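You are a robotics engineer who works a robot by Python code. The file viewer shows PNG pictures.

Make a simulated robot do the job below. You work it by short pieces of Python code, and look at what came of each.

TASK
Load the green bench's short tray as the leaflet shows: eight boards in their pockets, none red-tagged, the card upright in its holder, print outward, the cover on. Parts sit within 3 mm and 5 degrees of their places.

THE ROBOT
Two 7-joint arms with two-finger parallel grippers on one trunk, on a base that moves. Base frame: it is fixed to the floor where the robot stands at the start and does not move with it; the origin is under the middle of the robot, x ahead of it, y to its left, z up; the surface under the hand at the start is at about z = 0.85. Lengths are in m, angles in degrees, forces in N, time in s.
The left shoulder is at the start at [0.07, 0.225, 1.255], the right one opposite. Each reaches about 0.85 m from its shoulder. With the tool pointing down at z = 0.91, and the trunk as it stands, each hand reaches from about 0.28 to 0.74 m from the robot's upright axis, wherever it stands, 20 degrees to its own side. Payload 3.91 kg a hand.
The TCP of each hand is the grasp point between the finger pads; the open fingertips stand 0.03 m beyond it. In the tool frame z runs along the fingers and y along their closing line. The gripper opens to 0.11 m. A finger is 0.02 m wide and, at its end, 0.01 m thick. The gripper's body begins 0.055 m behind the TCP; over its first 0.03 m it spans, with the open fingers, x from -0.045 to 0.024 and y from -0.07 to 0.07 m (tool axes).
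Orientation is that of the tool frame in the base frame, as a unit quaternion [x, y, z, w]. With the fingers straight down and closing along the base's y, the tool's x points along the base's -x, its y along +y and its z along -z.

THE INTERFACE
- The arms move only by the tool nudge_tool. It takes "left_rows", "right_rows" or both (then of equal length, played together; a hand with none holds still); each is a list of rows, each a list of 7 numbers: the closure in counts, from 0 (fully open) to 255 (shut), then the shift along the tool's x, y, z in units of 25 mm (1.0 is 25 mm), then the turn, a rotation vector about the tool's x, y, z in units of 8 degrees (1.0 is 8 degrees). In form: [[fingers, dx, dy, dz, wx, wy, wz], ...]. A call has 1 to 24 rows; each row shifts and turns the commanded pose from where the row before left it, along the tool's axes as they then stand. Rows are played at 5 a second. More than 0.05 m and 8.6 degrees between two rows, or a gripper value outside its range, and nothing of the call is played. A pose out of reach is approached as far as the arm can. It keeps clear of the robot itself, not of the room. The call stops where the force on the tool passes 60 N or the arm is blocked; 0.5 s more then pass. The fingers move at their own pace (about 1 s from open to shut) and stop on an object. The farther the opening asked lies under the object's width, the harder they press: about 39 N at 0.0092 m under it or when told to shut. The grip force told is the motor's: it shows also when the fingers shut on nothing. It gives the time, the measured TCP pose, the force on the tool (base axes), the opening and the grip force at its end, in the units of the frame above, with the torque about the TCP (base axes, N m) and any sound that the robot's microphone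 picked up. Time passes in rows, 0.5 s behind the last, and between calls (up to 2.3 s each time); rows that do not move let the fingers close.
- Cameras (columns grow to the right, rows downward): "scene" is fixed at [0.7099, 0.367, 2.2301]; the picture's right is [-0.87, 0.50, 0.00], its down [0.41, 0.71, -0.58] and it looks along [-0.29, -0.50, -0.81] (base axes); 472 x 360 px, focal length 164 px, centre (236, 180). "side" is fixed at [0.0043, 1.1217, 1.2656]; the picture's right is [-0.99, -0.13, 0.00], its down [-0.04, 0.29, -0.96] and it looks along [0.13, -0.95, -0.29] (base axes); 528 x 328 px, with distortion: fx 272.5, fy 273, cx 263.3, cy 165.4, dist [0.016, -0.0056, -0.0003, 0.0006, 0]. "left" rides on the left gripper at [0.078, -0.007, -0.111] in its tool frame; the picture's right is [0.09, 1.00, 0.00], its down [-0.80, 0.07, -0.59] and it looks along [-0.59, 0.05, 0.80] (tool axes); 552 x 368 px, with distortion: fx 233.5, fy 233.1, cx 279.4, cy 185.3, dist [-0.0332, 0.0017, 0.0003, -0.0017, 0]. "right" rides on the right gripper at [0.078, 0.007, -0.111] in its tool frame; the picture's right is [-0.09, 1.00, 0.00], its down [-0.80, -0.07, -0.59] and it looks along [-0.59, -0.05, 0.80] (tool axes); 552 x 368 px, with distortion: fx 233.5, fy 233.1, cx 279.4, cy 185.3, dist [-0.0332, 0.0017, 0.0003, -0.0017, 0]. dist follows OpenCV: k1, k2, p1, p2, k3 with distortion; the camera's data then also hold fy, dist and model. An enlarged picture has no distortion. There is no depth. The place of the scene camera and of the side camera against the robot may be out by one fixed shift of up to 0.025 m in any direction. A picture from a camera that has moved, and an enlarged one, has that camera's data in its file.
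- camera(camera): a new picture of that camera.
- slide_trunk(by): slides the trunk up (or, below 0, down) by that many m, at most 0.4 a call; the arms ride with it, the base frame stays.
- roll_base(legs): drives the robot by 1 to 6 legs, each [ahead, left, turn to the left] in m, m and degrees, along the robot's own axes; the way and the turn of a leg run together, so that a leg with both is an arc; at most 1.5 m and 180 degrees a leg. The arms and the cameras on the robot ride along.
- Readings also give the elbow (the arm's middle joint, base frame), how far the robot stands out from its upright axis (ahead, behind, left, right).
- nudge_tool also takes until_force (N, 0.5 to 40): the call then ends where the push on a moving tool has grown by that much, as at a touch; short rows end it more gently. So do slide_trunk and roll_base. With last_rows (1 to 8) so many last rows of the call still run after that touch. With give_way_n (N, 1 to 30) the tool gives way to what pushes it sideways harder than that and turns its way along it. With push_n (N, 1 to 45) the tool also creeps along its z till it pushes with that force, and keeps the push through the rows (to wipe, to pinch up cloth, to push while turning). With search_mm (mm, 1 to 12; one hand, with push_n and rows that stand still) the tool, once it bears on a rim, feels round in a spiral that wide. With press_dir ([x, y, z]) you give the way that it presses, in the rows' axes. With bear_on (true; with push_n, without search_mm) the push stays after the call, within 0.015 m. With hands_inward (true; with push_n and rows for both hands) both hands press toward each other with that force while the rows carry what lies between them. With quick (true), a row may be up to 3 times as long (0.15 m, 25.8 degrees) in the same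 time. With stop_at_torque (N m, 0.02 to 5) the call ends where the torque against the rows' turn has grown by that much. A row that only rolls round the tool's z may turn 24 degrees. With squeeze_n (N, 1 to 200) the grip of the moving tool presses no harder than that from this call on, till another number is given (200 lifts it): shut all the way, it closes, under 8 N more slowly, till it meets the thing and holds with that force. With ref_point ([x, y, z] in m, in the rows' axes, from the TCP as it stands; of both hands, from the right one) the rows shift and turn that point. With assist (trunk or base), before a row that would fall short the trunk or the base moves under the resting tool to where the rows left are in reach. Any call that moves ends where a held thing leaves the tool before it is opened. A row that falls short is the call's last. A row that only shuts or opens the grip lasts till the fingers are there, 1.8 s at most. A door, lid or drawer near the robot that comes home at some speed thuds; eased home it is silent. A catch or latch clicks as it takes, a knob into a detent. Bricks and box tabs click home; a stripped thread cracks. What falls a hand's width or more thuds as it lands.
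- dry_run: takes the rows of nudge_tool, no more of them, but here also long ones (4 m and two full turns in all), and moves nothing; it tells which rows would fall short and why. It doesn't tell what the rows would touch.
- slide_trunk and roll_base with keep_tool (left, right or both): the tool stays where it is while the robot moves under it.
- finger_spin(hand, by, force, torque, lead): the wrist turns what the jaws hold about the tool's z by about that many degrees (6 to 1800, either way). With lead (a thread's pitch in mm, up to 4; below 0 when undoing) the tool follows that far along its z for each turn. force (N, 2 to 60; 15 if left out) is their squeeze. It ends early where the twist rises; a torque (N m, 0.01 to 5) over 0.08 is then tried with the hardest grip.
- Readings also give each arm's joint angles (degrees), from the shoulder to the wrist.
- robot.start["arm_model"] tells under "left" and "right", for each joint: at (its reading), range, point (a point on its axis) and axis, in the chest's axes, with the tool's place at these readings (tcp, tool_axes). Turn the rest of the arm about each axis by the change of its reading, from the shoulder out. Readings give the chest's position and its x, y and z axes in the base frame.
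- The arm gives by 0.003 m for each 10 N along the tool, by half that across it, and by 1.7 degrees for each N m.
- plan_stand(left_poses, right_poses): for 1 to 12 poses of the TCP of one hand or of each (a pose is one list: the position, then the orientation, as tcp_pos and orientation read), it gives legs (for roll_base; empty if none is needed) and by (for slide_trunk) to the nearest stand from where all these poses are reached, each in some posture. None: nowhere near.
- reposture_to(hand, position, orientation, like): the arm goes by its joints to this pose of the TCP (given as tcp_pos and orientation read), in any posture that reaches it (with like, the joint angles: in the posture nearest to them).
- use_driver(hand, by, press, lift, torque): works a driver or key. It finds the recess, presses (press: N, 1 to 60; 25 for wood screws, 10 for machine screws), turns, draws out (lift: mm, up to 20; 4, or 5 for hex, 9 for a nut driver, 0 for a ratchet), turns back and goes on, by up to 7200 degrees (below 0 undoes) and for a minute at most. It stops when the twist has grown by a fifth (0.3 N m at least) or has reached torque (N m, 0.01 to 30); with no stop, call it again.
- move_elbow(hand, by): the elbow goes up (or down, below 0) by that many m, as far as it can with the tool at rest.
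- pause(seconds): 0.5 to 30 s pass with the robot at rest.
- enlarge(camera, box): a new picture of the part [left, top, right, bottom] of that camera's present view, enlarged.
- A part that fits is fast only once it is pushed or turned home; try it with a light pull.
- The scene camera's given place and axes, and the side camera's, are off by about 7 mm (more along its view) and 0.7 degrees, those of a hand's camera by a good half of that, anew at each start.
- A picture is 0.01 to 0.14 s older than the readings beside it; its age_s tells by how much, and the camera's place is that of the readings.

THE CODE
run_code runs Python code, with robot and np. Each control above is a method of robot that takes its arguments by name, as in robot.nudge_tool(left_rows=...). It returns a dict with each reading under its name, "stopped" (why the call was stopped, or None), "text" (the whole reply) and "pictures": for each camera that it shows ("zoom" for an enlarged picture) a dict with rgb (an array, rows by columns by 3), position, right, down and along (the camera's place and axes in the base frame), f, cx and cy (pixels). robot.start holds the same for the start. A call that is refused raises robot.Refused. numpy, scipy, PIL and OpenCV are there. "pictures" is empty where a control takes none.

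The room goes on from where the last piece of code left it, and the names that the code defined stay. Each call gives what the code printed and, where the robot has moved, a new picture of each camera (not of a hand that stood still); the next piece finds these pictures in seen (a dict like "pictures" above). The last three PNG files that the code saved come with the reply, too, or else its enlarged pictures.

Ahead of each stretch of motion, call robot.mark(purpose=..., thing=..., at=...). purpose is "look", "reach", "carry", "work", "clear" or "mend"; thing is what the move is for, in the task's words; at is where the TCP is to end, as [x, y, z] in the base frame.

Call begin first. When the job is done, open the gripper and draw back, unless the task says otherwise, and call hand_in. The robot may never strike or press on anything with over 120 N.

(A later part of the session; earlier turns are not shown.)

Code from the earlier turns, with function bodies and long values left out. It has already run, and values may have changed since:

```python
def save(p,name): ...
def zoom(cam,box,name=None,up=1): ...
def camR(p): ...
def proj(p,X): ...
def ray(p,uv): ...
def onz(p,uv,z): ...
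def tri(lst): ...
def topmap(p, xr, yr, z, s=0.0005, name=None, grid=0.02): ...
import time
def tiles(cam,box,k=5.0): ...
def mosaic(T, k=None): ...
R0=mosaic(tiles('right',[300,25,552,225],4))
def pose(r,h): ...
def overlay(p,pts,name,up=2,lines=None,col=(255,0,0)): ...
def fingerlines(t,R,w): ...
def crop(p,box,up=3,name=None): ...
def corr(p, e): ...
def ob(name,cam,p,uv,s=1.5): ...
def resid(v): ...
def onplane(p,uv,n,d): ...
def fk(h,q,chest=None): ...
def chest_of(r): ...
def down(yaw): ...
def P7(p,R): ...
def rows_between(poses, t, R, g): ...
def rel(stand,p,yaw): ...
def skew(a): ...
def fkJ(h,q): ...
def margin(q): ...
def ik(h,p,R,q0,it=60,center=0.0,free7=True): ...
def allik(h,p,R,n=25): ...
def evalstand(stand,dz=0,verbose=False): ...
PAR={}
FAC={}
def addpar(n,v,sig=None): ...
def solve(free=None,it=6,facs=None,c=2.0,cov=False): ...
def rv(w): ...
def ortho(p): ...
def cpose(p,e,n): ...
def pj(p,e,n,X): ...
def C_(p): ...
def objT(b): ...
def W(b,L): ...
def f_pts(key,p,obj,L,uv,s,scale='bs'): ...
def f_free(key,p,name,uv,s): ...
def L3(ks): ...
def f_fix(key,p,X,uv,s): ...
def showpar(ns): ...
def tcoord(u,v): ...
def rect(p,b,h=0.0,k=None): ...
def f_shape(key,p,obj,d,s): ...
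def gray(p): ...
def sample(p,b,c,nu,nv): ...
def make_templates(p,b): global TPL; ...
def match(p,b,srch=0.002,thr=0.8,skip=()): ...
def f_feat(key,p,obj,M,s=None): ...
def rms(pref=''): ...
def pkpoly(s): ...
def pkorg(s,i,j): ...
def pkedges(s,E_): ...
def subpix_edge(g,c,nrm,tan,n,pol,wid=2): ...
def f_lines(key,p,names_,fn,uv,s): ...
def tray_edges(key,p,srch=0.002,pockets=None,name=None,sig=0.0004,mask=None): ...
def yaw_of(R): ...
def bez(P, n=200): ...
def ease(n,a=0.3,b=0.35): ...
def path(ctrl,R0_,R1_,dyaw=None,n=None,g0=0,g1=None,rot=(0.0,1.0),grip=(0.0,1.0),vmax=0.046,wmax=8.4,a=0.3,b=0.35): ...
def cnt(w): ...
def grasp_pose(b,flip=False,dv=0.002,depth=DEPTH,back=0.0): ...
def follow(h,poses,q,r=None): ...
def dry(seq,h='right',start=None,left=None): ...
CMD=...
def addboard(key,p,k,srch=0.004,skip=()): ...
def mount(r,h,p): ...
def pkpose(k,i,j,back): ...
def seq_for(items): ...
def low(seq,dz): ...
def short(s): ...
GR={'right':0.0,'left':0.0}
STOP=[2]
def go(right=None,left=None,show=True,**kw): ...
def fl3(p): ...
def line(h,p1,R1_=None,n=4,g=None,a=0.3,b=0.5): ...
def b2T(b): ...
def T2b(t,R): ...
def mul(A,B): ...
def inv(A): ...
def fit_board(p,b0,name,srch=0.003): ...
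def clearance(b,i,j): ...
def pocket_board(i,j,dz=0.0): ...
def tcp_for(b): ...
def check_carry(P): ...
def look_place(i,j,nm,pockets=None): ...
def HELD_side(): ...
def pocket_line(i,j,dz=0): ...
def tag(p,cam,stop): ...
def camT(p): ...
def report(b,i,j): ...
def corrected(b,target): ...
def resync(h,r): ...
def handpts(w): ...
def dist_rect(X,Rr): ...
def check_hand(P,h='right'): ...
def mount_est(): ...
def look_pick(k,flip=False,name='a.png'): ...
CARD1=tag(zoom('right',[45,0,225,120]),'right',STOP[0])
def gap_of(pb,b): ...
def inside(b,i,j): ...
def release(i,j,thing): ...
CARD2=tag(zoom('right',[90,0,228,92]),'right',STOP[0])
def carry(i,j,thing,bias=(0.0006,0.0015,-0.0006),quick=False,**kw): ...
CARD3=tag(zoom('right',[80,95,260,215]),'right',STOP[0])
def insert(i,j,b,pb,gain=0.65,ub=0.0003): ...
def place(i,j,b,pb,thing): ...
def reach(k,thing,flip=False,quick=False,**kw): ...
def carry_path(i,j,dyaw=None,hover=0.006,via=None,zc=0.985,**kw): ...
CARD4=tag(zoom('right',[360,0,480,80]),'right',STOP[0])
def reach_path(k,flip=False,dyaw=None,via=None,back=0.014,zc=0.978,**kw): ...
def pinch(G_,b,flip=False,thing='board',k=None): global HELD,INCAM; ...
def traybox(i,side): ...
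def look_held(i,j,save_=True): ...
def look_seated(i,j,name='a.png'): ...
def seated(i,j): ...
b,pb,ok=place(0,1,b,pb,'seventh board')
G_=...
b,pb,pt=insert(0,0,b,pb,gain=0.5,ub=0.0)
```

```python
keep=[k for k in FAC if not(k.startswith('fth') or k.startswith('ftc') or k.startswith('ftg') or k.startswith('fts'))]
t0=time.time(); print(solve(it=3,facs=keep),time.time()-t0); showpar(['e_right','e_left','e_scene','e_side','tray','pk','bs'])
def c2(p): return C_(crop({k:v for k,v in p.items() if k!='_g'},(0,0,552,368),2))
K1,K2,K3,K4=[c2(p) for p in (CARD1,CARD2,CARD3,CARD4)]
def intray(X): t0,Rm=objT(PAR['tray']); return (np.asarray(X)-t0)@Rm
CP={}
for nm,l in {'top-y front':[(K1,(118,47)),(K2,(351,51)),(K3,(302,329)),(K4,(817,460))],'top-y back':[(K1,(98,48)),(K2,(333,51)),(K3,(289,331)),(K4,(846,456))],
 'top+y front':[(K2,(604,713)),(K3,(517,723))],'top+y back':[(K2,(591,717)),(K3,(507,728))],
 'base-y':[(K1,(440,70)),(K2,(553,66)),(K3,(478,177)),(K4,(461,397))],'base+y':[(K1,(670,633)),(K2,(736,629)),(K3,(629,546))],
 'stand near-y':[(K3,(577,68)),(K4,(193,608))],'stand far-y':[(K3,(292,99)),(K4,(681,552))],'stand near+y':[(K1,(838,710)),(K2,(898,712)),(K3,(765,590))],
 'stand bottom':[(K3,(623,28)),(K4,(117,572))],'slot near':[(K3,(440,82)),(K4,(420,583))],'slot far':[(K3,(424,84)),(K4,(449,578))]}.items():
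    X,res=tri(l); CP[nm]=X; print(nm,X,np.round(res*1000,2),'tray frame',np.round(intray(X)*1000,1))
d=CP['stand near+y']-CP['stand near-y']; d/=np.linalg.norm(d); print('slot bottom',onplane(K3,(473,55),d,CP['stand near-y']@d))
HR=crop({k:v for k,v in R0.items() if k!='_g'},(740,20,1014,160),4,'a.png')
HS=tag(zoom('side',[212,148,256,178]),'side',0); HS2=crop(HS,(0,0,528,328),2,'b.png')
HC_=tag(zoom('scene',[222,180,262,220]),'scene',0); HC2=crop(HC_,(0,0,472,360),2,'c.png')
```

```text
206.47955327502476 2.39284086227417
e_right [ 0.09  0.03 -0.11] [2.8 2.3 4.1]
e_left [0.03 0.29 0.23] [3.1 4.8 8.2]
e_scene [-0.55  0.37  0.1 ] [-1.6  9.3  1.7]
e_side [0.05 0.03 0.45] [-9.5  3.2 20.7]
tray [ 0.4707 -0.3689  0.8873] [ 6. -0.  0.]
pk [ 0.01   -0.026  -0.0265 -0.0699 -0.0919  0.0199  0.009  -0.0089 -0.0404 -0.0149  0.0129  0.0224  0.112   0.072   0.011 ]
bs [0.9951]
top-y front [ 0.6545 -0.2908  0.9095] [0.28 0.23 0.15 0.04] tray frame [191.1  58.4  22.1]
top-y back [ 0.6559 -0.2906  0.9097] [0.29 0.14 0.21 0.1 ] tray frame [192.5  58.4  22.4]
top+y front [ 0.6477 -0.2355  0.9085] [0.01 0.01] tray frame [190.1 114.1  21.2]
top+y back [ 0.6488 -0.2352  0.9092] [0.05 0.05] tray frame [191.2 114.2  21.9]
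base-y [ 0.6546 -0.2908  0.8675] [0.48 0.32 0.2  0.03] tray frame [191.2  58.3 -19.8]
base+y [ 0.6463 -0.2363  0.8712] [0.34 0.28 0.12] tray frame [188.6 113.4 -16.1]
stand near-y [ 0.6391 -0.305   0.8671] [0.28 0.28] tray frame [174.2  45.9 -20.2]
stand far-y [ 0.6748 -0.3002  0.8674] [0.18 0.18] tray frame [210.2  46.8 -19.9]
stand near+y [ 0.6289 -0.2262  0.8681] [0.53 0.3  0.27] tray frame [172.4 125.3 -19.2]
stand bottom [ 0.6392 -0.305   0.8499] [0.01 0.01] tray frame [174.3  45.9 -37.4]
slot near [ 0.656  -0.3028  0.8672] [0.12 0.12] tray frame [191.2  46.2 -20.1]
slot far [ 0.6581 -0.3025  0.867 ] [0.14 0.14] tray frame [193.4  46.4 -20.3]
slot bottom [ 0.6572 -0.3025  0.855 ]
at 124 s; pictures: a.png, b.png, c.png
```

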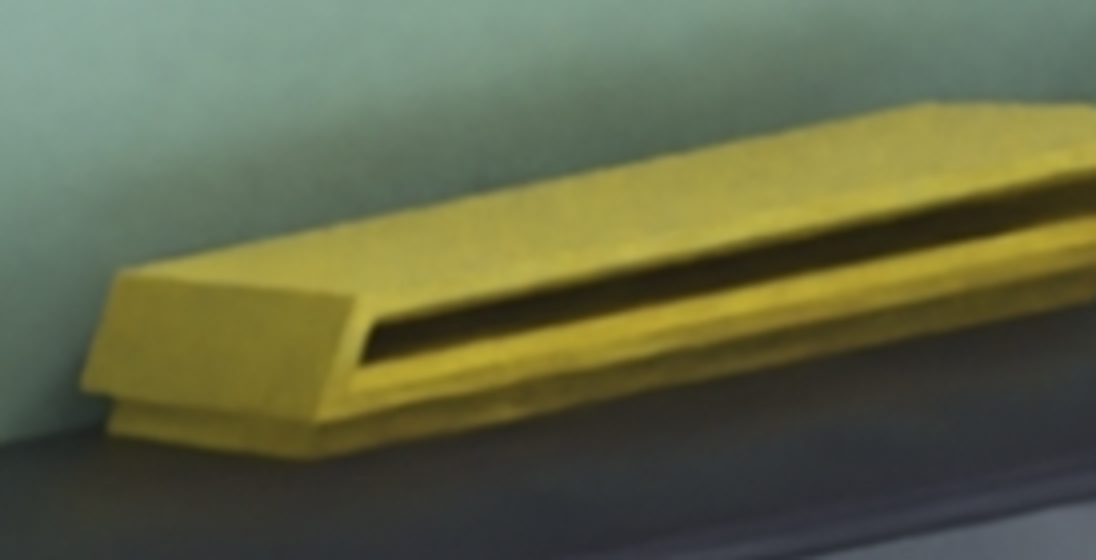

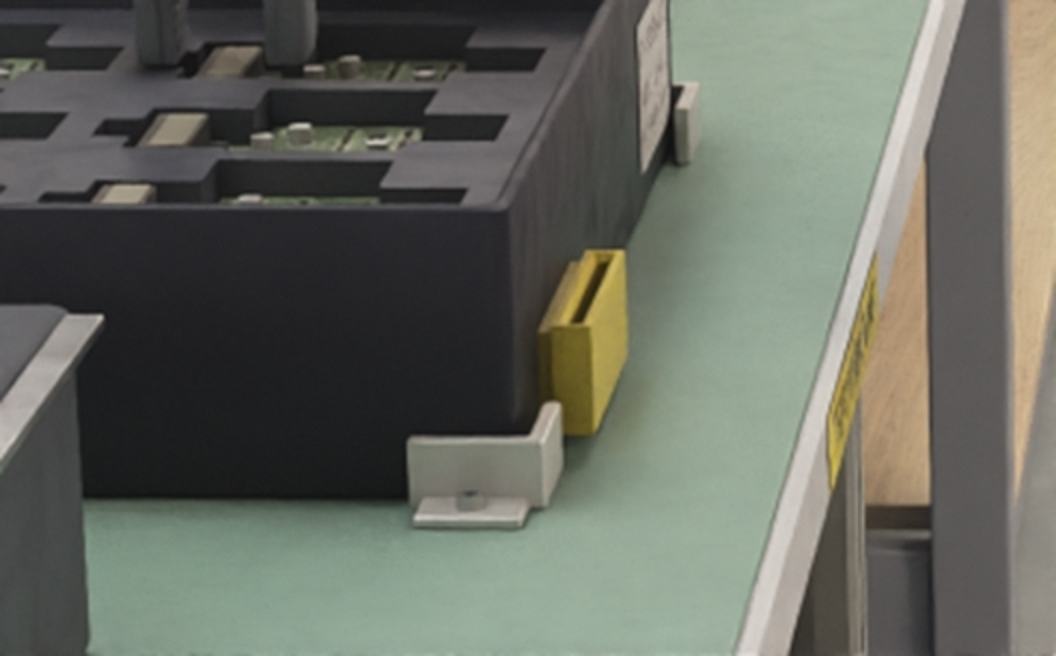

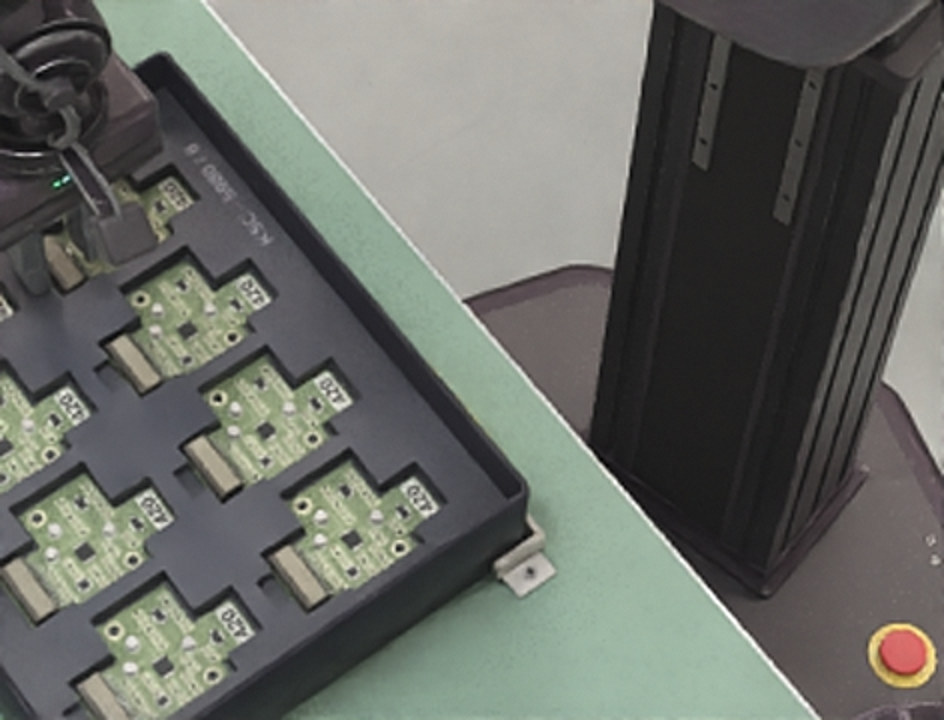

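```python
HRc=C_(HR); HSc=C_(HS2); HCc=C_(HC2)
for nm,a,b_ in [('top outer -y',(357,296),(625,251)),('top inner -y',(316,420),(583,251)),('bottom outer -y',(120,270),(627,357)),('bottom outer +y',(930,103),(597,433)),('spacer',(316,459),(570,263))]:
    X,res=tri([(HRc,a),(HSc,b_)]); print(nm,X,np.round(res*1000,2),np.round(intray(X)*1000,1))
ut=objT(PAR['tray'])[1][:,0]; vt=objT(PAR['tray'])[1][:,1]
for z in (0.877,0.879):
    print(z,[np.round(intray(onz(HRc,np.array(q,float),z))*1000,1).tolist() for q in [(357,296),(316,420),(374,322),(360,364),(1090,172),(1090,215),(1090,145)]])
print('C4',[np.round(intray(q)*1000,1) for q in (tri([(HSc,(506,206)),(HCc,(528,490))])[0],PAR['p_corner'],PAR['p_C2'],PAR['p_C3'])])
for q in [(590,326),(552,326),(597,433),(570,322),(584,322)]: print(q,np.round(intray(onplane(HSc,q,vt,(W(PAR['tray'],[0,0.2215,0]))@vt))*1000,1))
leaf=zoom('side',[100,168,142,196],'a.png',2); leaf=zoom('side',[86,138,130,168],'b.png',2)
```

```text
top outer -y [ 0.3239 -0.2262  0.879 ] [1.26 1.26] [-131.   157.4   -8.3]
top inner -y [ 0.3332 -0.2248  0.879 ] [1.68 1.68] [-121.5  157.8   -8.3]
bottom outer -y [ 0.3239 -0.2255  0.8531] [1.47 1.47] [-130.9  158.1  -34.2]
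bottom outer +y [ 0.3171 -0.1626  0.854 ] [1.24 1.24] [-131.   221.4  -33.3]
spacer [ 0.3362 -0.2217  0.8769] [1.25 1.25] [-118.3  160.6  -10.4]
0.877 [[-131.8, 158.7, -10.3], [-122.7, 159.0, -10.3], [-129.5, 160.9, -10.3], [-126.4, 161.0, -10.3], [-129.7, 213.9, -10.3], [-126.4, 215.4, -10.3], [-131.7, 212.9, -10.3]]
0.879 [[-132.3, 157.0, -8.3], [-123.2, 157.3, -8.3], [-130.0, 159.2, -8.3], [-126.9, 159.2, -8.3], [-130.1, 211.8, -8.3], [-126.9, 213.4, -8.3], [-132.2, 210.9, -8.3]]
C4 [array([-116.4,  257.8,   30.1]), array([136.9, 257.7,  31.3]), array([136.1, -57.2,  30.5]), array([-117.9,  -58.9,   28.9])]
(590, 326) [-129.2  221.5   -7.7]
(552, 326) [-120.6  221.5   -7.7]
(597, 433) [-129.9  221.5  -32.9]
(570, 322) [-124.7  221.5   -6.7]
(584, 322) [-127.8  221.5   -6.7]
at 124 s; pictures: a.png, b.png
```

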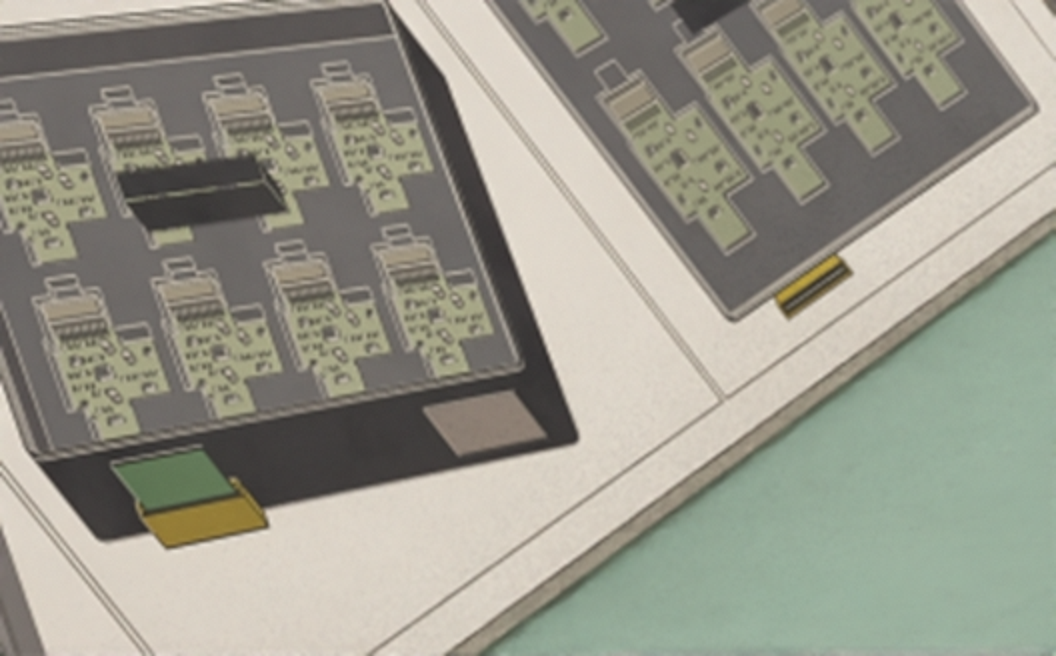

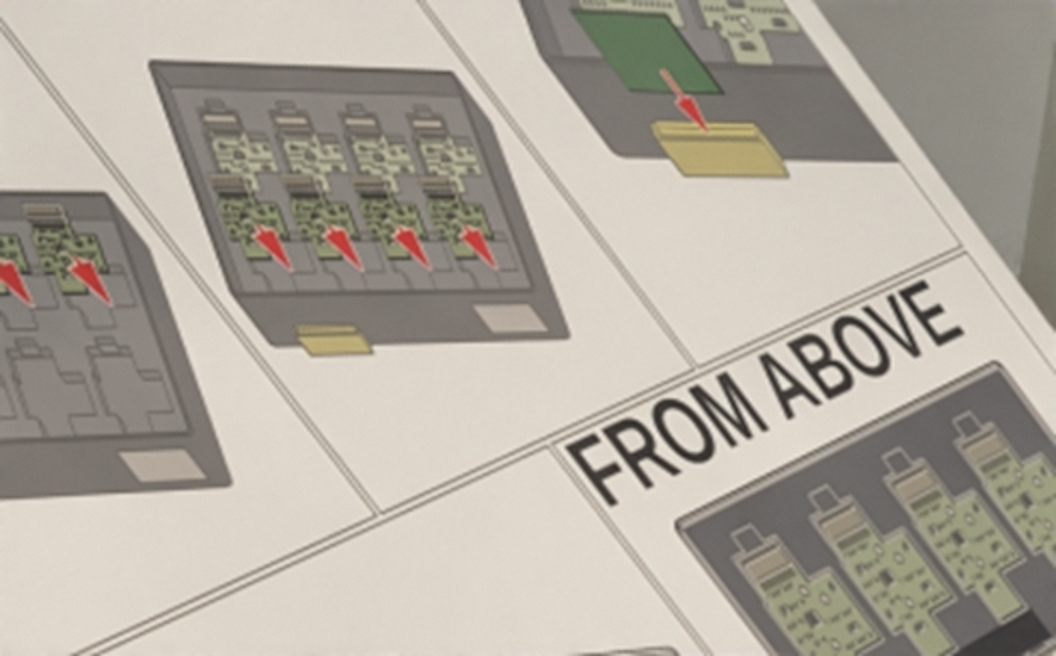

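```python
cd=CP['stand near+y']-CP['stand near-y']; cd[2]=0; cd/=np.linalg.norm(cd); cyaw=np.degrees(np.arctan2(-cd[0],cd[1])); print(cyaw)
ctop=(CP['top-y front']+CP['top-y back'])/2+cd*0.028; ctop[2]=0.9095; print(ctop)
Rc=down(cyaw+270); pc=ctop+[0,0,0.03-0.005]
t,R=CMD['right']; ph=pc+[0,0,0.016]
P=path([t,t+[0,0,0.035],t+[0.03,0.015,0.062],ph+[-0.03,-0.015,0.035],ph+[0,0,0.018],ph],R,Rc,g0=GR['right'],a=0.3,b=0.35,vmax=0.04)
hold=W(PAR['tray'],[-0.1283,0.19,0]); hold[2]=0.8785; Rh=down(np.degrees(PAR['tray'][3])+270)
fut=[(pc,Rc,255),(pc+[0,0,0.09],Rc,255),(hold+[0,0,0.145],Rh,255),(hold+[0,0,0.07],Rh,255)]
dr=robot.dry_run(right_rows=rows_between(P+fut,*CMD['right'],0))['text']; print(len(P),check_hand(P),dr)
if dr.startswith('every'):
    robot.mark(purpose='reach',thing='card',at=fl3(pc))
    r=go(right=P); KC=tag(zoom('right',[200,70,350,170]),'right',STOP[0]); KT=tag(mosaic(tiles('right',[0,0,210,215],3.6)),'right',STOP[0])
    for s_ in (0.004,0.0015): print(tray_edges('te%d'%STOP[0],KT,s_,name='b.png')); solve(free=[KT['stop']])
    tool=mul(camT(KC),inv(mount_est())); print('tool vs grasp',Rc.inv().apply(tool[0]-pc)*1000,np.degrees((Rc.inv()*tool[1]).as_rotvec()))
    cn=np.cross(cd,[0,0,1.]); box=[ctop+cd*a*0.028+cn*b_*0.0007 for a,b_ in ((1,1),(1,-1),(-1,-1),(-1,1),(1,1))]
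    overlay(C_(KC),[],'a.png',2,[box]+fingerlines(*tool,0.022))
```

```text
7.359205740733125
[ 0.6516 -0.2629  0.9095]
9 leaflet 0.071 rim 0.029 every row is in reach
right t 125.9 pos [ 0.6494 -0.2651  0.9492] err mm [-2.2 -2.2 -1.3] deg [ 0.   -0.   -0.07] F [-0.1, -0.5, 0.2] M [-0.02, -0.01, 0.04] w 0.0223 g 0.1 q [87.8, 32.3, -109.5, 84.8, -69.0, -0.1, -114.6]
STOPPED None {"right joints allow a turn about the tool's z of": [290.0, -70.0]}
55
58
tool vs grasp [ -1.0761  -2.8023 -14.8877] [0.0703 0.0951 0.0383]
at 126 s; pictures: scene, right, side, b.png, a.png
```

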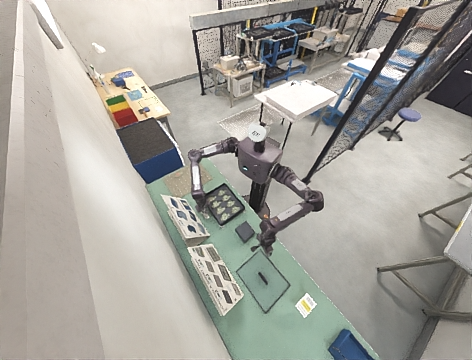

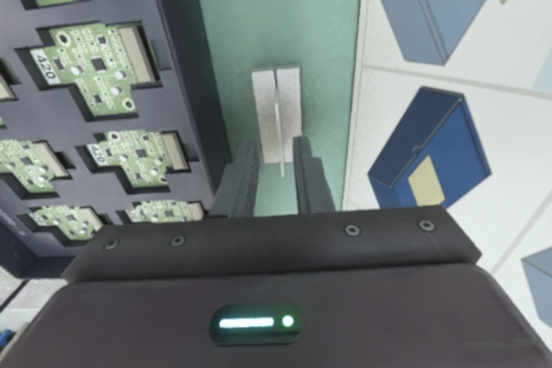

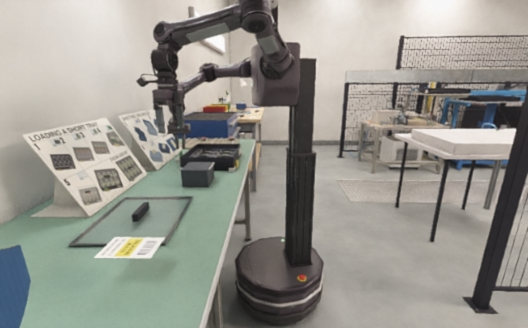

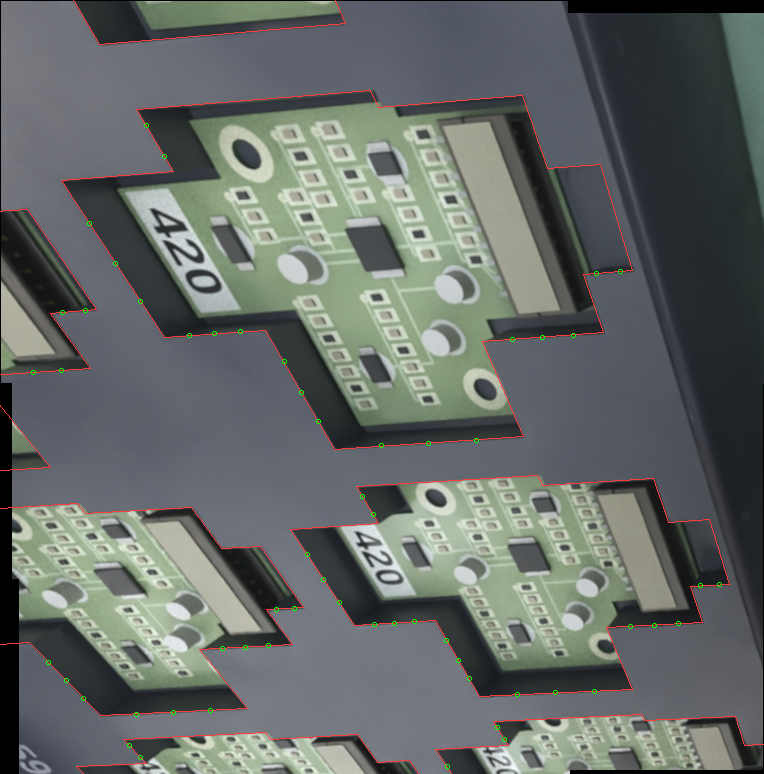

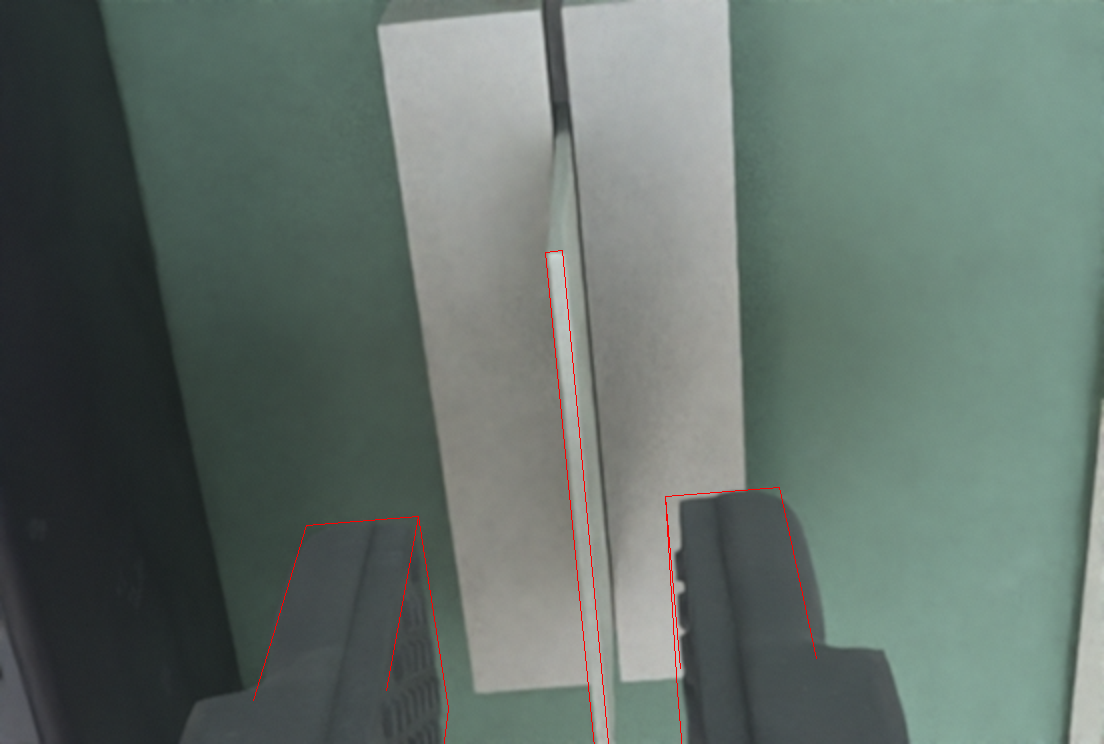

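```python
def look_card_tool():
    global KC,KT
    KC=tag(zoom('right',[200,70,350,170]),'right',STOP[0]); KT=tag(mosaic(tiles('right',[0,0,210,215],3.6)),'right',STOP[0])
    for s_ in (0.004,0.0015): n1=tray_edges('te%d'%STOP[0],KT,s_); solve(free=[KT['stop']])
    tool=mul(camT(KC),inv(mount_est())); tool=(tool[0]+tool[1].apply([0,0.00035,0]),tool[1])
    tip=tool[0]+tool[1].apply([0,0,0.0275]); e=Rc.inv().apply(tip-(pc-[0,0,0.0275])); print(n1,'tips vs grasp',e*1000,np.degrees((Rc.inv()*tool[1]).as_rotvec()))
    overlay(C_(KC),[],'a.png',2,[box]+fingerlines(*tool,0.022)); return e,tool
t,R=CMD['right']; p=t+Rc.apply([0.001,0.0021,0.0149])
r=go(right=line('right',p,R,3)); e,tool=look_card_tool()
```

```text
right t 127.0 pos [ 0.6526 -0.2625  0.9336] err mm [-1.  -0.8 -2. ] deg [ 0.   -0.   -0.07] F [-0.4, 0.2, 0.4] M [0.02, 0.01, 0.01] w 0.0223 g 0.1 q [86.2, 31.1, -110.2, 82.3, -67.4, -0.4, -115.8]
STOPPED None {"right joints allow a turn about the tool's z of": [290.0, -70.0]}
45 tips vs grasp [0.367  1.224  0.2045] [0.0755 0.179  0.0247]
at 127 s; pictures: scene, right, side, a.png
```

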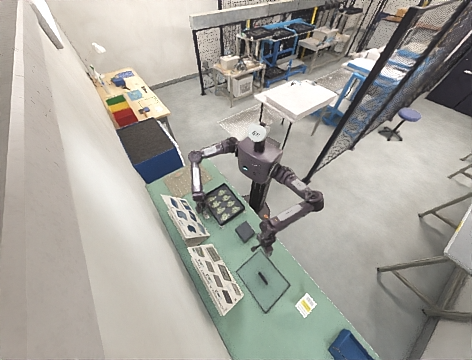

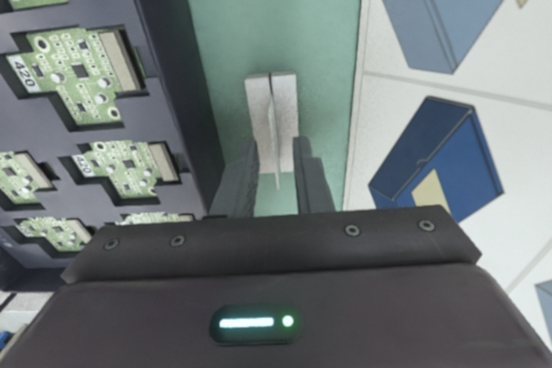

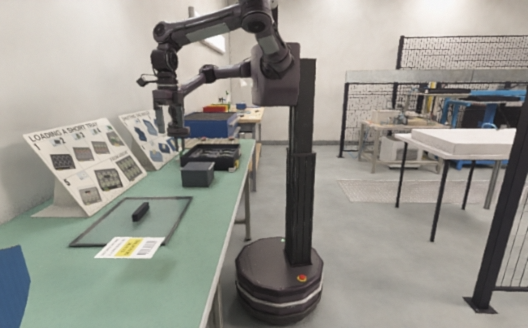

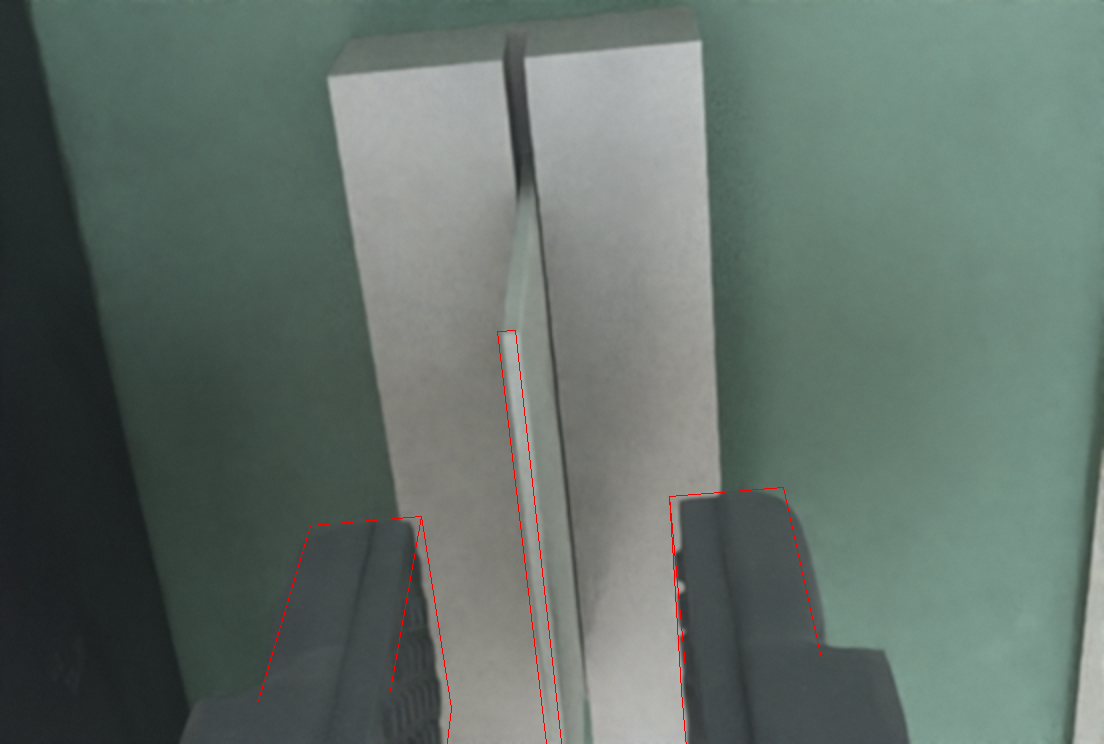

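```python
t,R=CMD['right']
r=go(right=[(t,R,255)],squeeze_n=20)
KG=tag(zoom('right',[228,85,320,146],'a.png',2),'right',STOP[0])
```

```text
right t 128.3 pos [ 0.6533 -0.2627  0.935 ] err mm [-0.3 -1.  -0.6] deg [-0.26  0.23 -0.07] F [0.7, -0.2, 1.0] M [-0.01, -0.01, -0.02] w 0.0004 g 38.6 q [86.2, 30.7, -110.2, 81.9, -67.8, -0.2, -115.8]
STOPPED None {'left_mean force': [0.15, 0.07, -0.06], 'right_mean force': [-0.13, 0.04, -0.13], "right joints allow a turn about the tool's z of": [290.0, -70.0]}
at 128 s; pictures: scene, right, side, a.png
```

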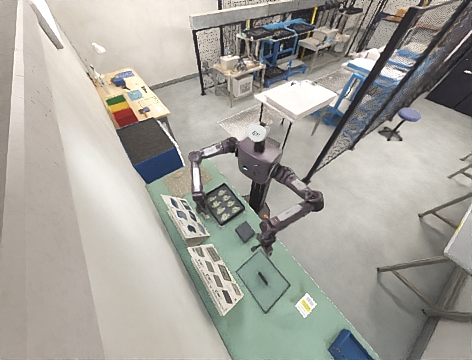

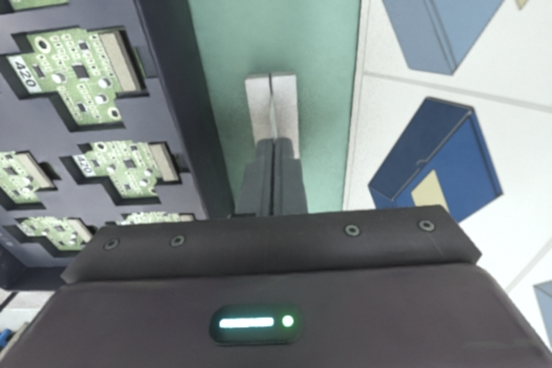

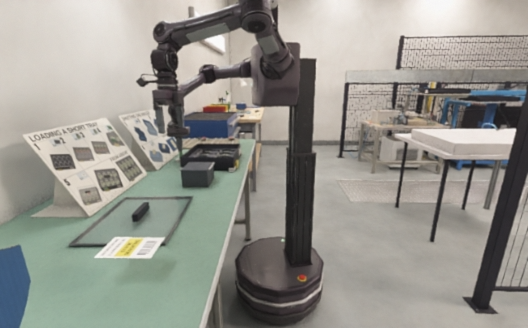

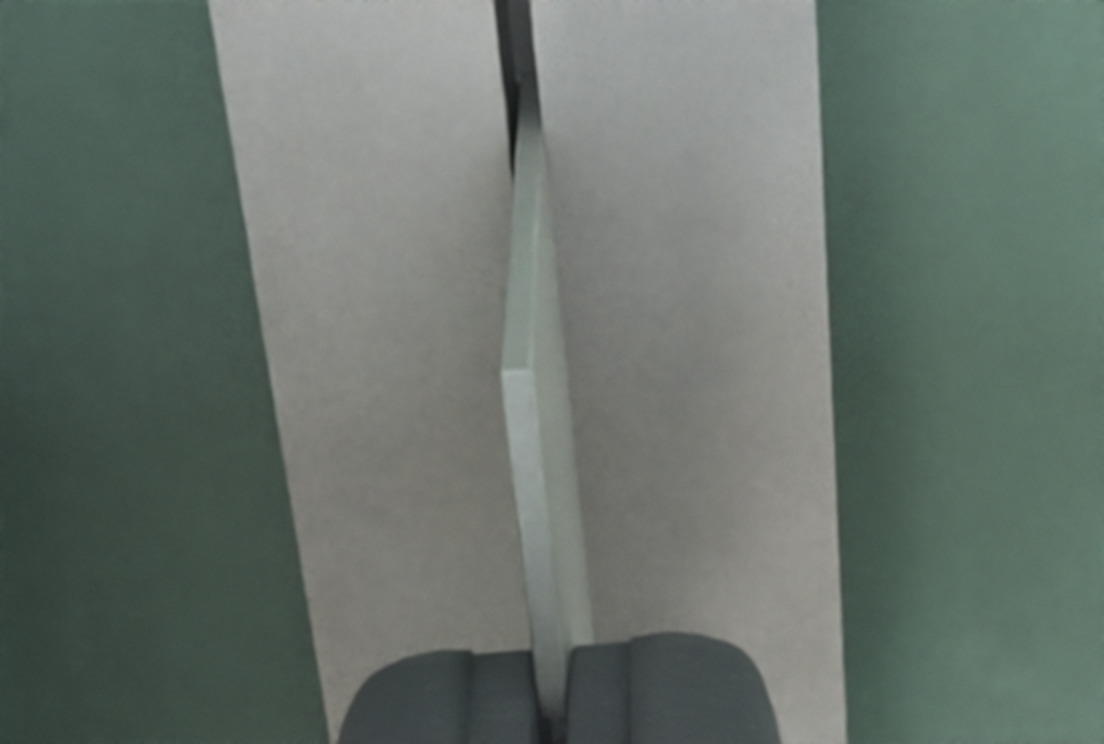

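```python
t,R=CMD['right']; CH=0.0545
ph=hold+[0,0,0.009+CH+0.025]; zc=1.032; out=-ut*0.008
ctrl=[t,t+[0,0,0.04],np.r_[t[:2],zc],np.r_[t[:2]*0.75+ph[:2]*0.25,zc+0.004],np.r_[t[:2]*0.25+ph[:2]*0.75,zc+0.006],np.r_[(ph+out)[:2],zc+0.006],ph+out*0.5+[0,0,0.03],ph]
P=path(ctrl,R,Rh,g0=255,a=0.3,b=0.4,vmax=0.042)
for q in P: print(q[0],np.round(intray(q[0]-[0,0,0.025+CH])*1000,1))
dr=robot.dry_run(right_rows=rows_between(P,*CMD['right'],255))['text']; print(len(P),check_hand(P),dr)
```

```text
[ 0.6536 -0.2617  0.9438] [193.2  87.4 -23. ]
[ 0.6533 -0.2616  0.9651] [192.9  87.5  -1.7]
[ 0.6501 -0.2609  0.9969] [189.8  88.5  30.1]
[ 0.6281 -0.2564  1.0268] [168.4  95.3  60. ]
[ 0.5883 -0.2482  1.0345] [129.7 107.7  67.7]
[ 0.5476 -0.2398  1.0359] [ 90.1 120.3  69.1]
[ 0.5068 -0.2314  1.0366] [ 50.4 133.   69.8]
[ 0.466  -0.2231  1.0372] [ 10.7 145.5  70.4]
[ 0.4252 -0.2149  1.0376] [-29.  158.   70.8]
[ 0.3848 -0.207   1.0376] [-68.4 170.   70.8]
[ 0.3472 -0.1999  1.0343] [-105.   181.    67.5]
[ 0.3224 -0.195   1.0154] [-129.1  188.6   48.7]
[ 0.3205 -0.1938  0.99  ] [-130.9  189.9   23.2]
[ 0.3223 -0.1935  0.9734] [-129.1  190.     6.6]
[ 0.3231 -0.1934  0.967 ] [-128.3  190.     0.2]
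15 leaflet 0.061 rim 0.019 every row is in reach
at 128 s; pictures: scene, side
```

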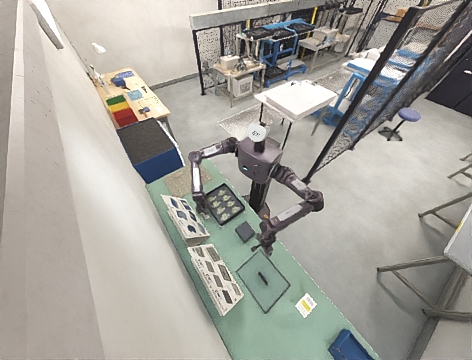

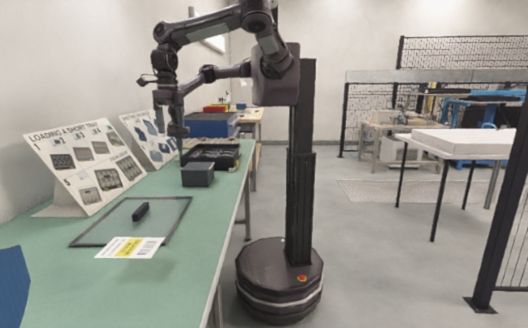

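```python
robot.mark(purpose='carry',thing='card to its holder',at=fl3(ph-[0,0,0.018]))
r=go(right=P)
def look_holder(name='a.png'):
    s=STOP[0]; z=tag(zoom('right',[222,72,322,139]),'right',s); T=tag(mosaic(tiles('right',[300,0,552,215],3.6)),'right',s)
    for s_ in (0.004,0.0015): n1=tray_edges('te%d'%s,T,s_,name='b.png',mask=None); solve(free=[T['stop']])
    print('edges',n1,rms('te%d'%s)); z2=crop(z,(0,0,552,368),2,name); return C_(z2),z
HZ,HZ0=look_holder()
sz=tag(zoom('side',[270-45,128,270-5,178]),'side',0); crop(sz,(0,0,528,328),2,'c.png')
```

```text
right t 131.9 pos [ 0.3213 -0.1927  0.9674] err mm [-1.8  0.7  0.4] deg [-0.24 -0.09  0.29] F [-0.8, -0.3, -0.9] M [0.0, 0.02, 0.03] w 0.0 g 39.1 q [95.2, -0.2, -116.1, 124.1, -65.3, -9.9, -45.6]
STOPPED None {"right joints allow a turn about the tool's z of": [220.0, -130.0]}
edges 82 {'te56': 0.14}
at 132 s; pictures: scene, right, side, b.png, a.png, c.png
```

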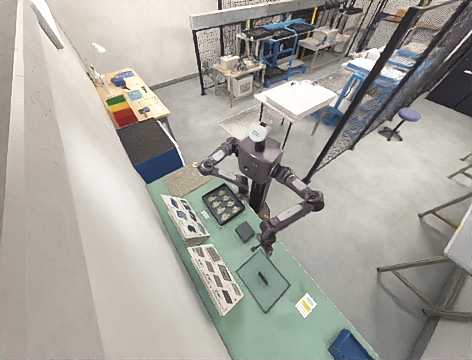

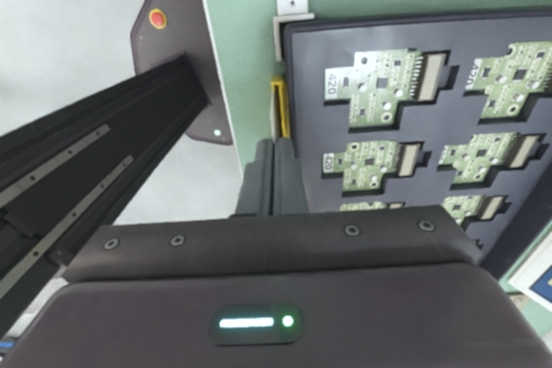

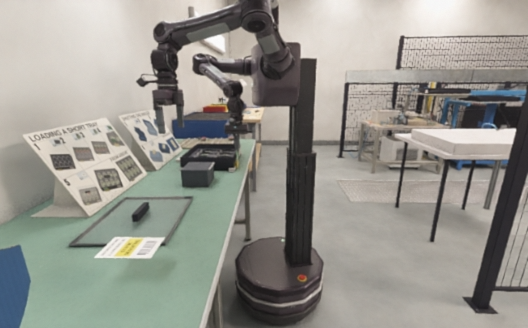

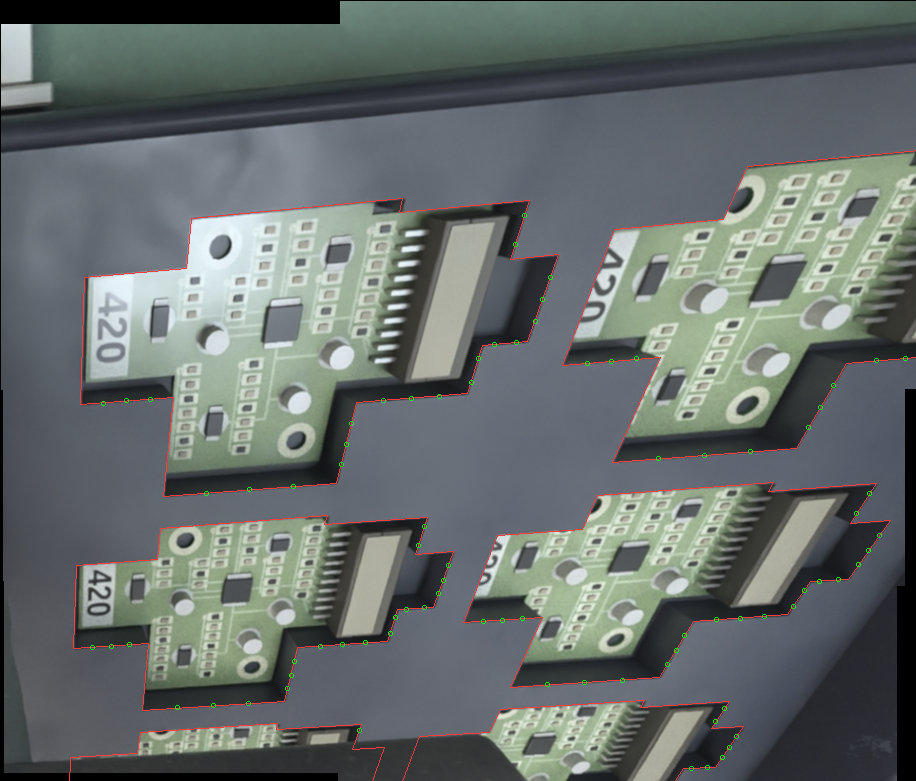

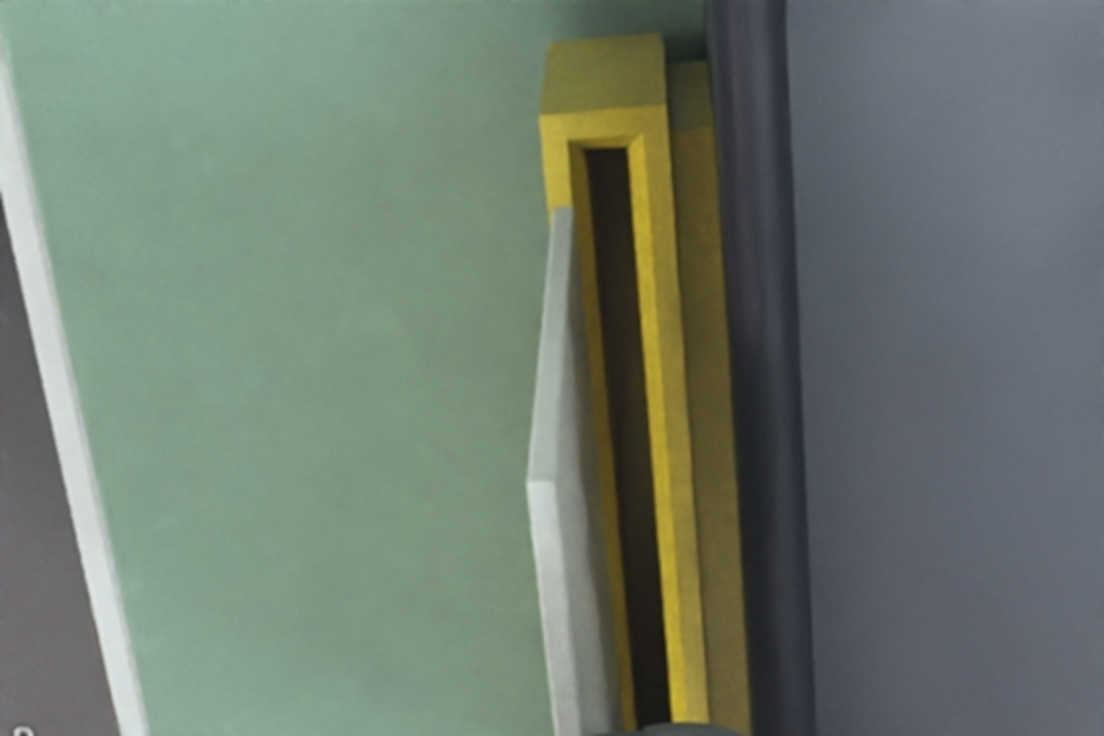

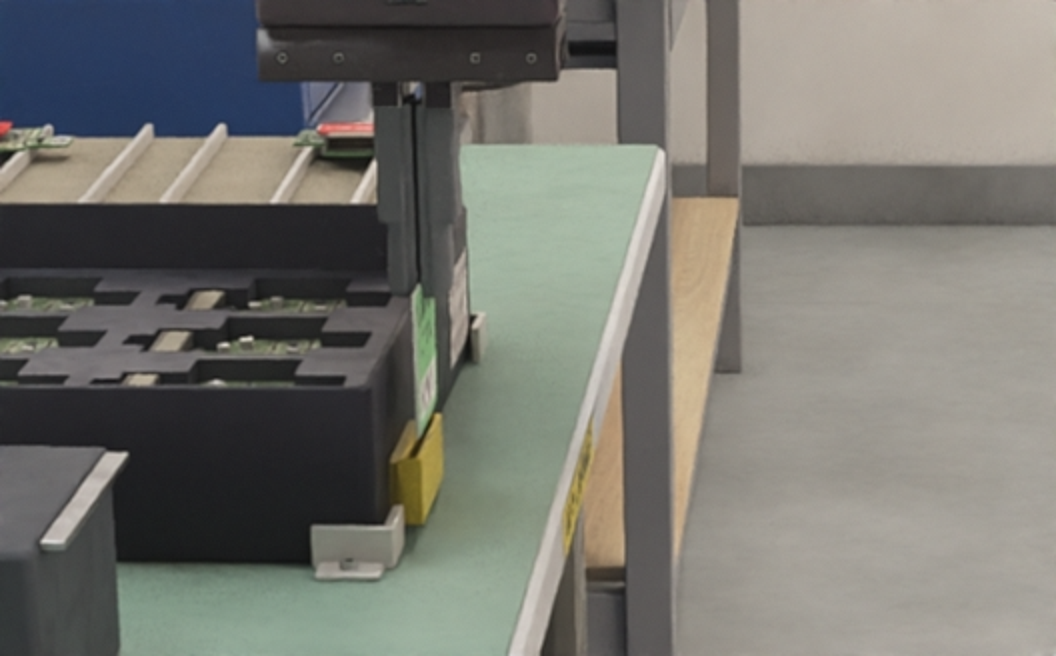

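```python
def TT(p,uv,z): return np.round(intray(onz(p,np.array(uv,float),z))*1000,2)
for z in (0.877,0.8785,0.88):
    print(z,'outer',TT(HZ,[(539,115),(666,105)],z)[:,:2].tolist(),'chamfer',TT(HZ,[(568,141),(642,135)],z)[:,:2].tolist(),'slot',TT(HZ,[(585,149),(627,148),(636,730),(672,722)],z-0.002)[:,:2].tolist())
tool=mul(camT(HZ0),inv(mount_est())); print('tool',intray(tool[0])*1000,np.degrees((Rh.inv()*tool[1]).as_rotvec()))
ztop=tool[0][2]-0.025
print('top',TT(HZ,[(527,482),(553,481),(554,735),(580,735)],ztop).tolist()); 
for h in (0.053,0.0545,0.056): print('bottom',TT(HZ,[(554,207),(571,206)],ztop-h).tolist())
print('rim',TT(HZ,[(712,100),(790,100),(750,730),(812,730)],0.9175).tolist())
# holder top height from two views of its outer long edges
for z in (0.875,0.877,0.879): print(z,TT(C_(HR),[(357,296),(316,420),(1090,145),(1090,248)],z)[:,:2].tolist())
```

```text
0.877 outer [[-132.51, 220.59], [-123.23, 220.5]] chamfer [[-130.57, 218.64], [-125.13, 218.6]] slot [[-129.46, 217.52], [-126.34, 217.33], [-129.48, 170.73], [-126.37, 171.21]]
0.8785 outer [[-132.43, 220.92], [-123.22, 220.83]] chamfer [[-130.51, 218.98], [-125.11, 218.95]] slot [[-129.4, 217.87], [-126.31, 217.68], [-129.43, 171.43], [-126.34, 171.9]]
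0.88 outer [[-132.35, 221.25], [-123.21, 221.16]] chamfer [[-130.45, 219.33], [-125.09, 219.29]] slot [[-129.35, 218.22], [-126.28, 218.03], [-129.37, 172.12], [-126.31, 172.6]]
tool [-131.0964  189.8853   79.5034] [-0.0487 -0.2119 -0.2529]
top [[-131.66, 216.6, 54.5], [-130.27, 216.54, 54.5], [-131.7, 201.91, 54.5], [-130.22, 201.79, 54.5]]
bottom [[-131.47, 217.09, 1.5], [-130.28, 217.06, 1.5]]
bottom [[-131.55, 216.71, 0.0], [-130.34, 216.68, 0.0]]
bottom [[-131.62, 216.34, -1.5], [-130.41, 216.3, -1.5]]
rim [[-120.32, 229.46, 30.21], [-115.82, 229.09, 30.21], [-120.29, 189.89, 30.21], [-116.15, 189.55, 30.21]]
0.875 [[-131.33, 160.44], [-122.2, 160.68], [-131.23, 214.91], [-123.28, 218.68]]
0.877 [[-131.8, 158.74], [-122.72, 158.98], [-131.7, 212.89], [-123.8, 216.64]]
0.879 [[-132.27, 157.03], [-123.24, 157.27], [-132.17, 210.87], [-124.32, 214.6]]
at 132 s; pictures: none, as the robot has not moved
```

```python
t,R=CMD['right']; p=t+ut*0.0024+vt*0.0003-[0,0,0.006]
r=go(right=line('right',p,R,3)); HZ,HZ0=look_holder()
CARDCAM=None
def card_now():
    tool=mul(camT(HZ0),inv(mount_est())); ztop=tool[0][2]-0.025
    print('tool',np.round(intray(tool[0])*1000,2),np.round(np.degrees((Rh.inv()*tool[1]).as_rotvec()),2),'top',TT(HZ,[(540,481.5),(567,735)],ztop).tolist(),'bottom',TT(HZ,[(562.5,206.5)],ztop-CH).tolist())
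card_now()
```

```text
right t 132.6 pos [ 0.324  -0.1946  0.9627] err mm [-1.4 -1.7  1.7] deg [-0.24 -0.09  0.13] F [-0.1, -0.3, -0.1] M [0.02, 0.0, -0.01] w 0.0 g 38.6 q [94.6, -0.1, -117.0, 123.3, -64.7, -10.6, -46.5]
STOPPED None {"right joints allow a turn about the tool's z of": [220.0, -130.0]}
edges 78 {'te57': 0.19}
tool [-128.89  189.51   73.64] [-0.06 -0.16 -0.23] top [[-128.75, 216.21, 48.64], [-128.74, 201.5, 48.64]] bottom [[-128.72, 216.39, -5.86]]
at 133 s; pictures: scene, right, side, b.png, a.png
```

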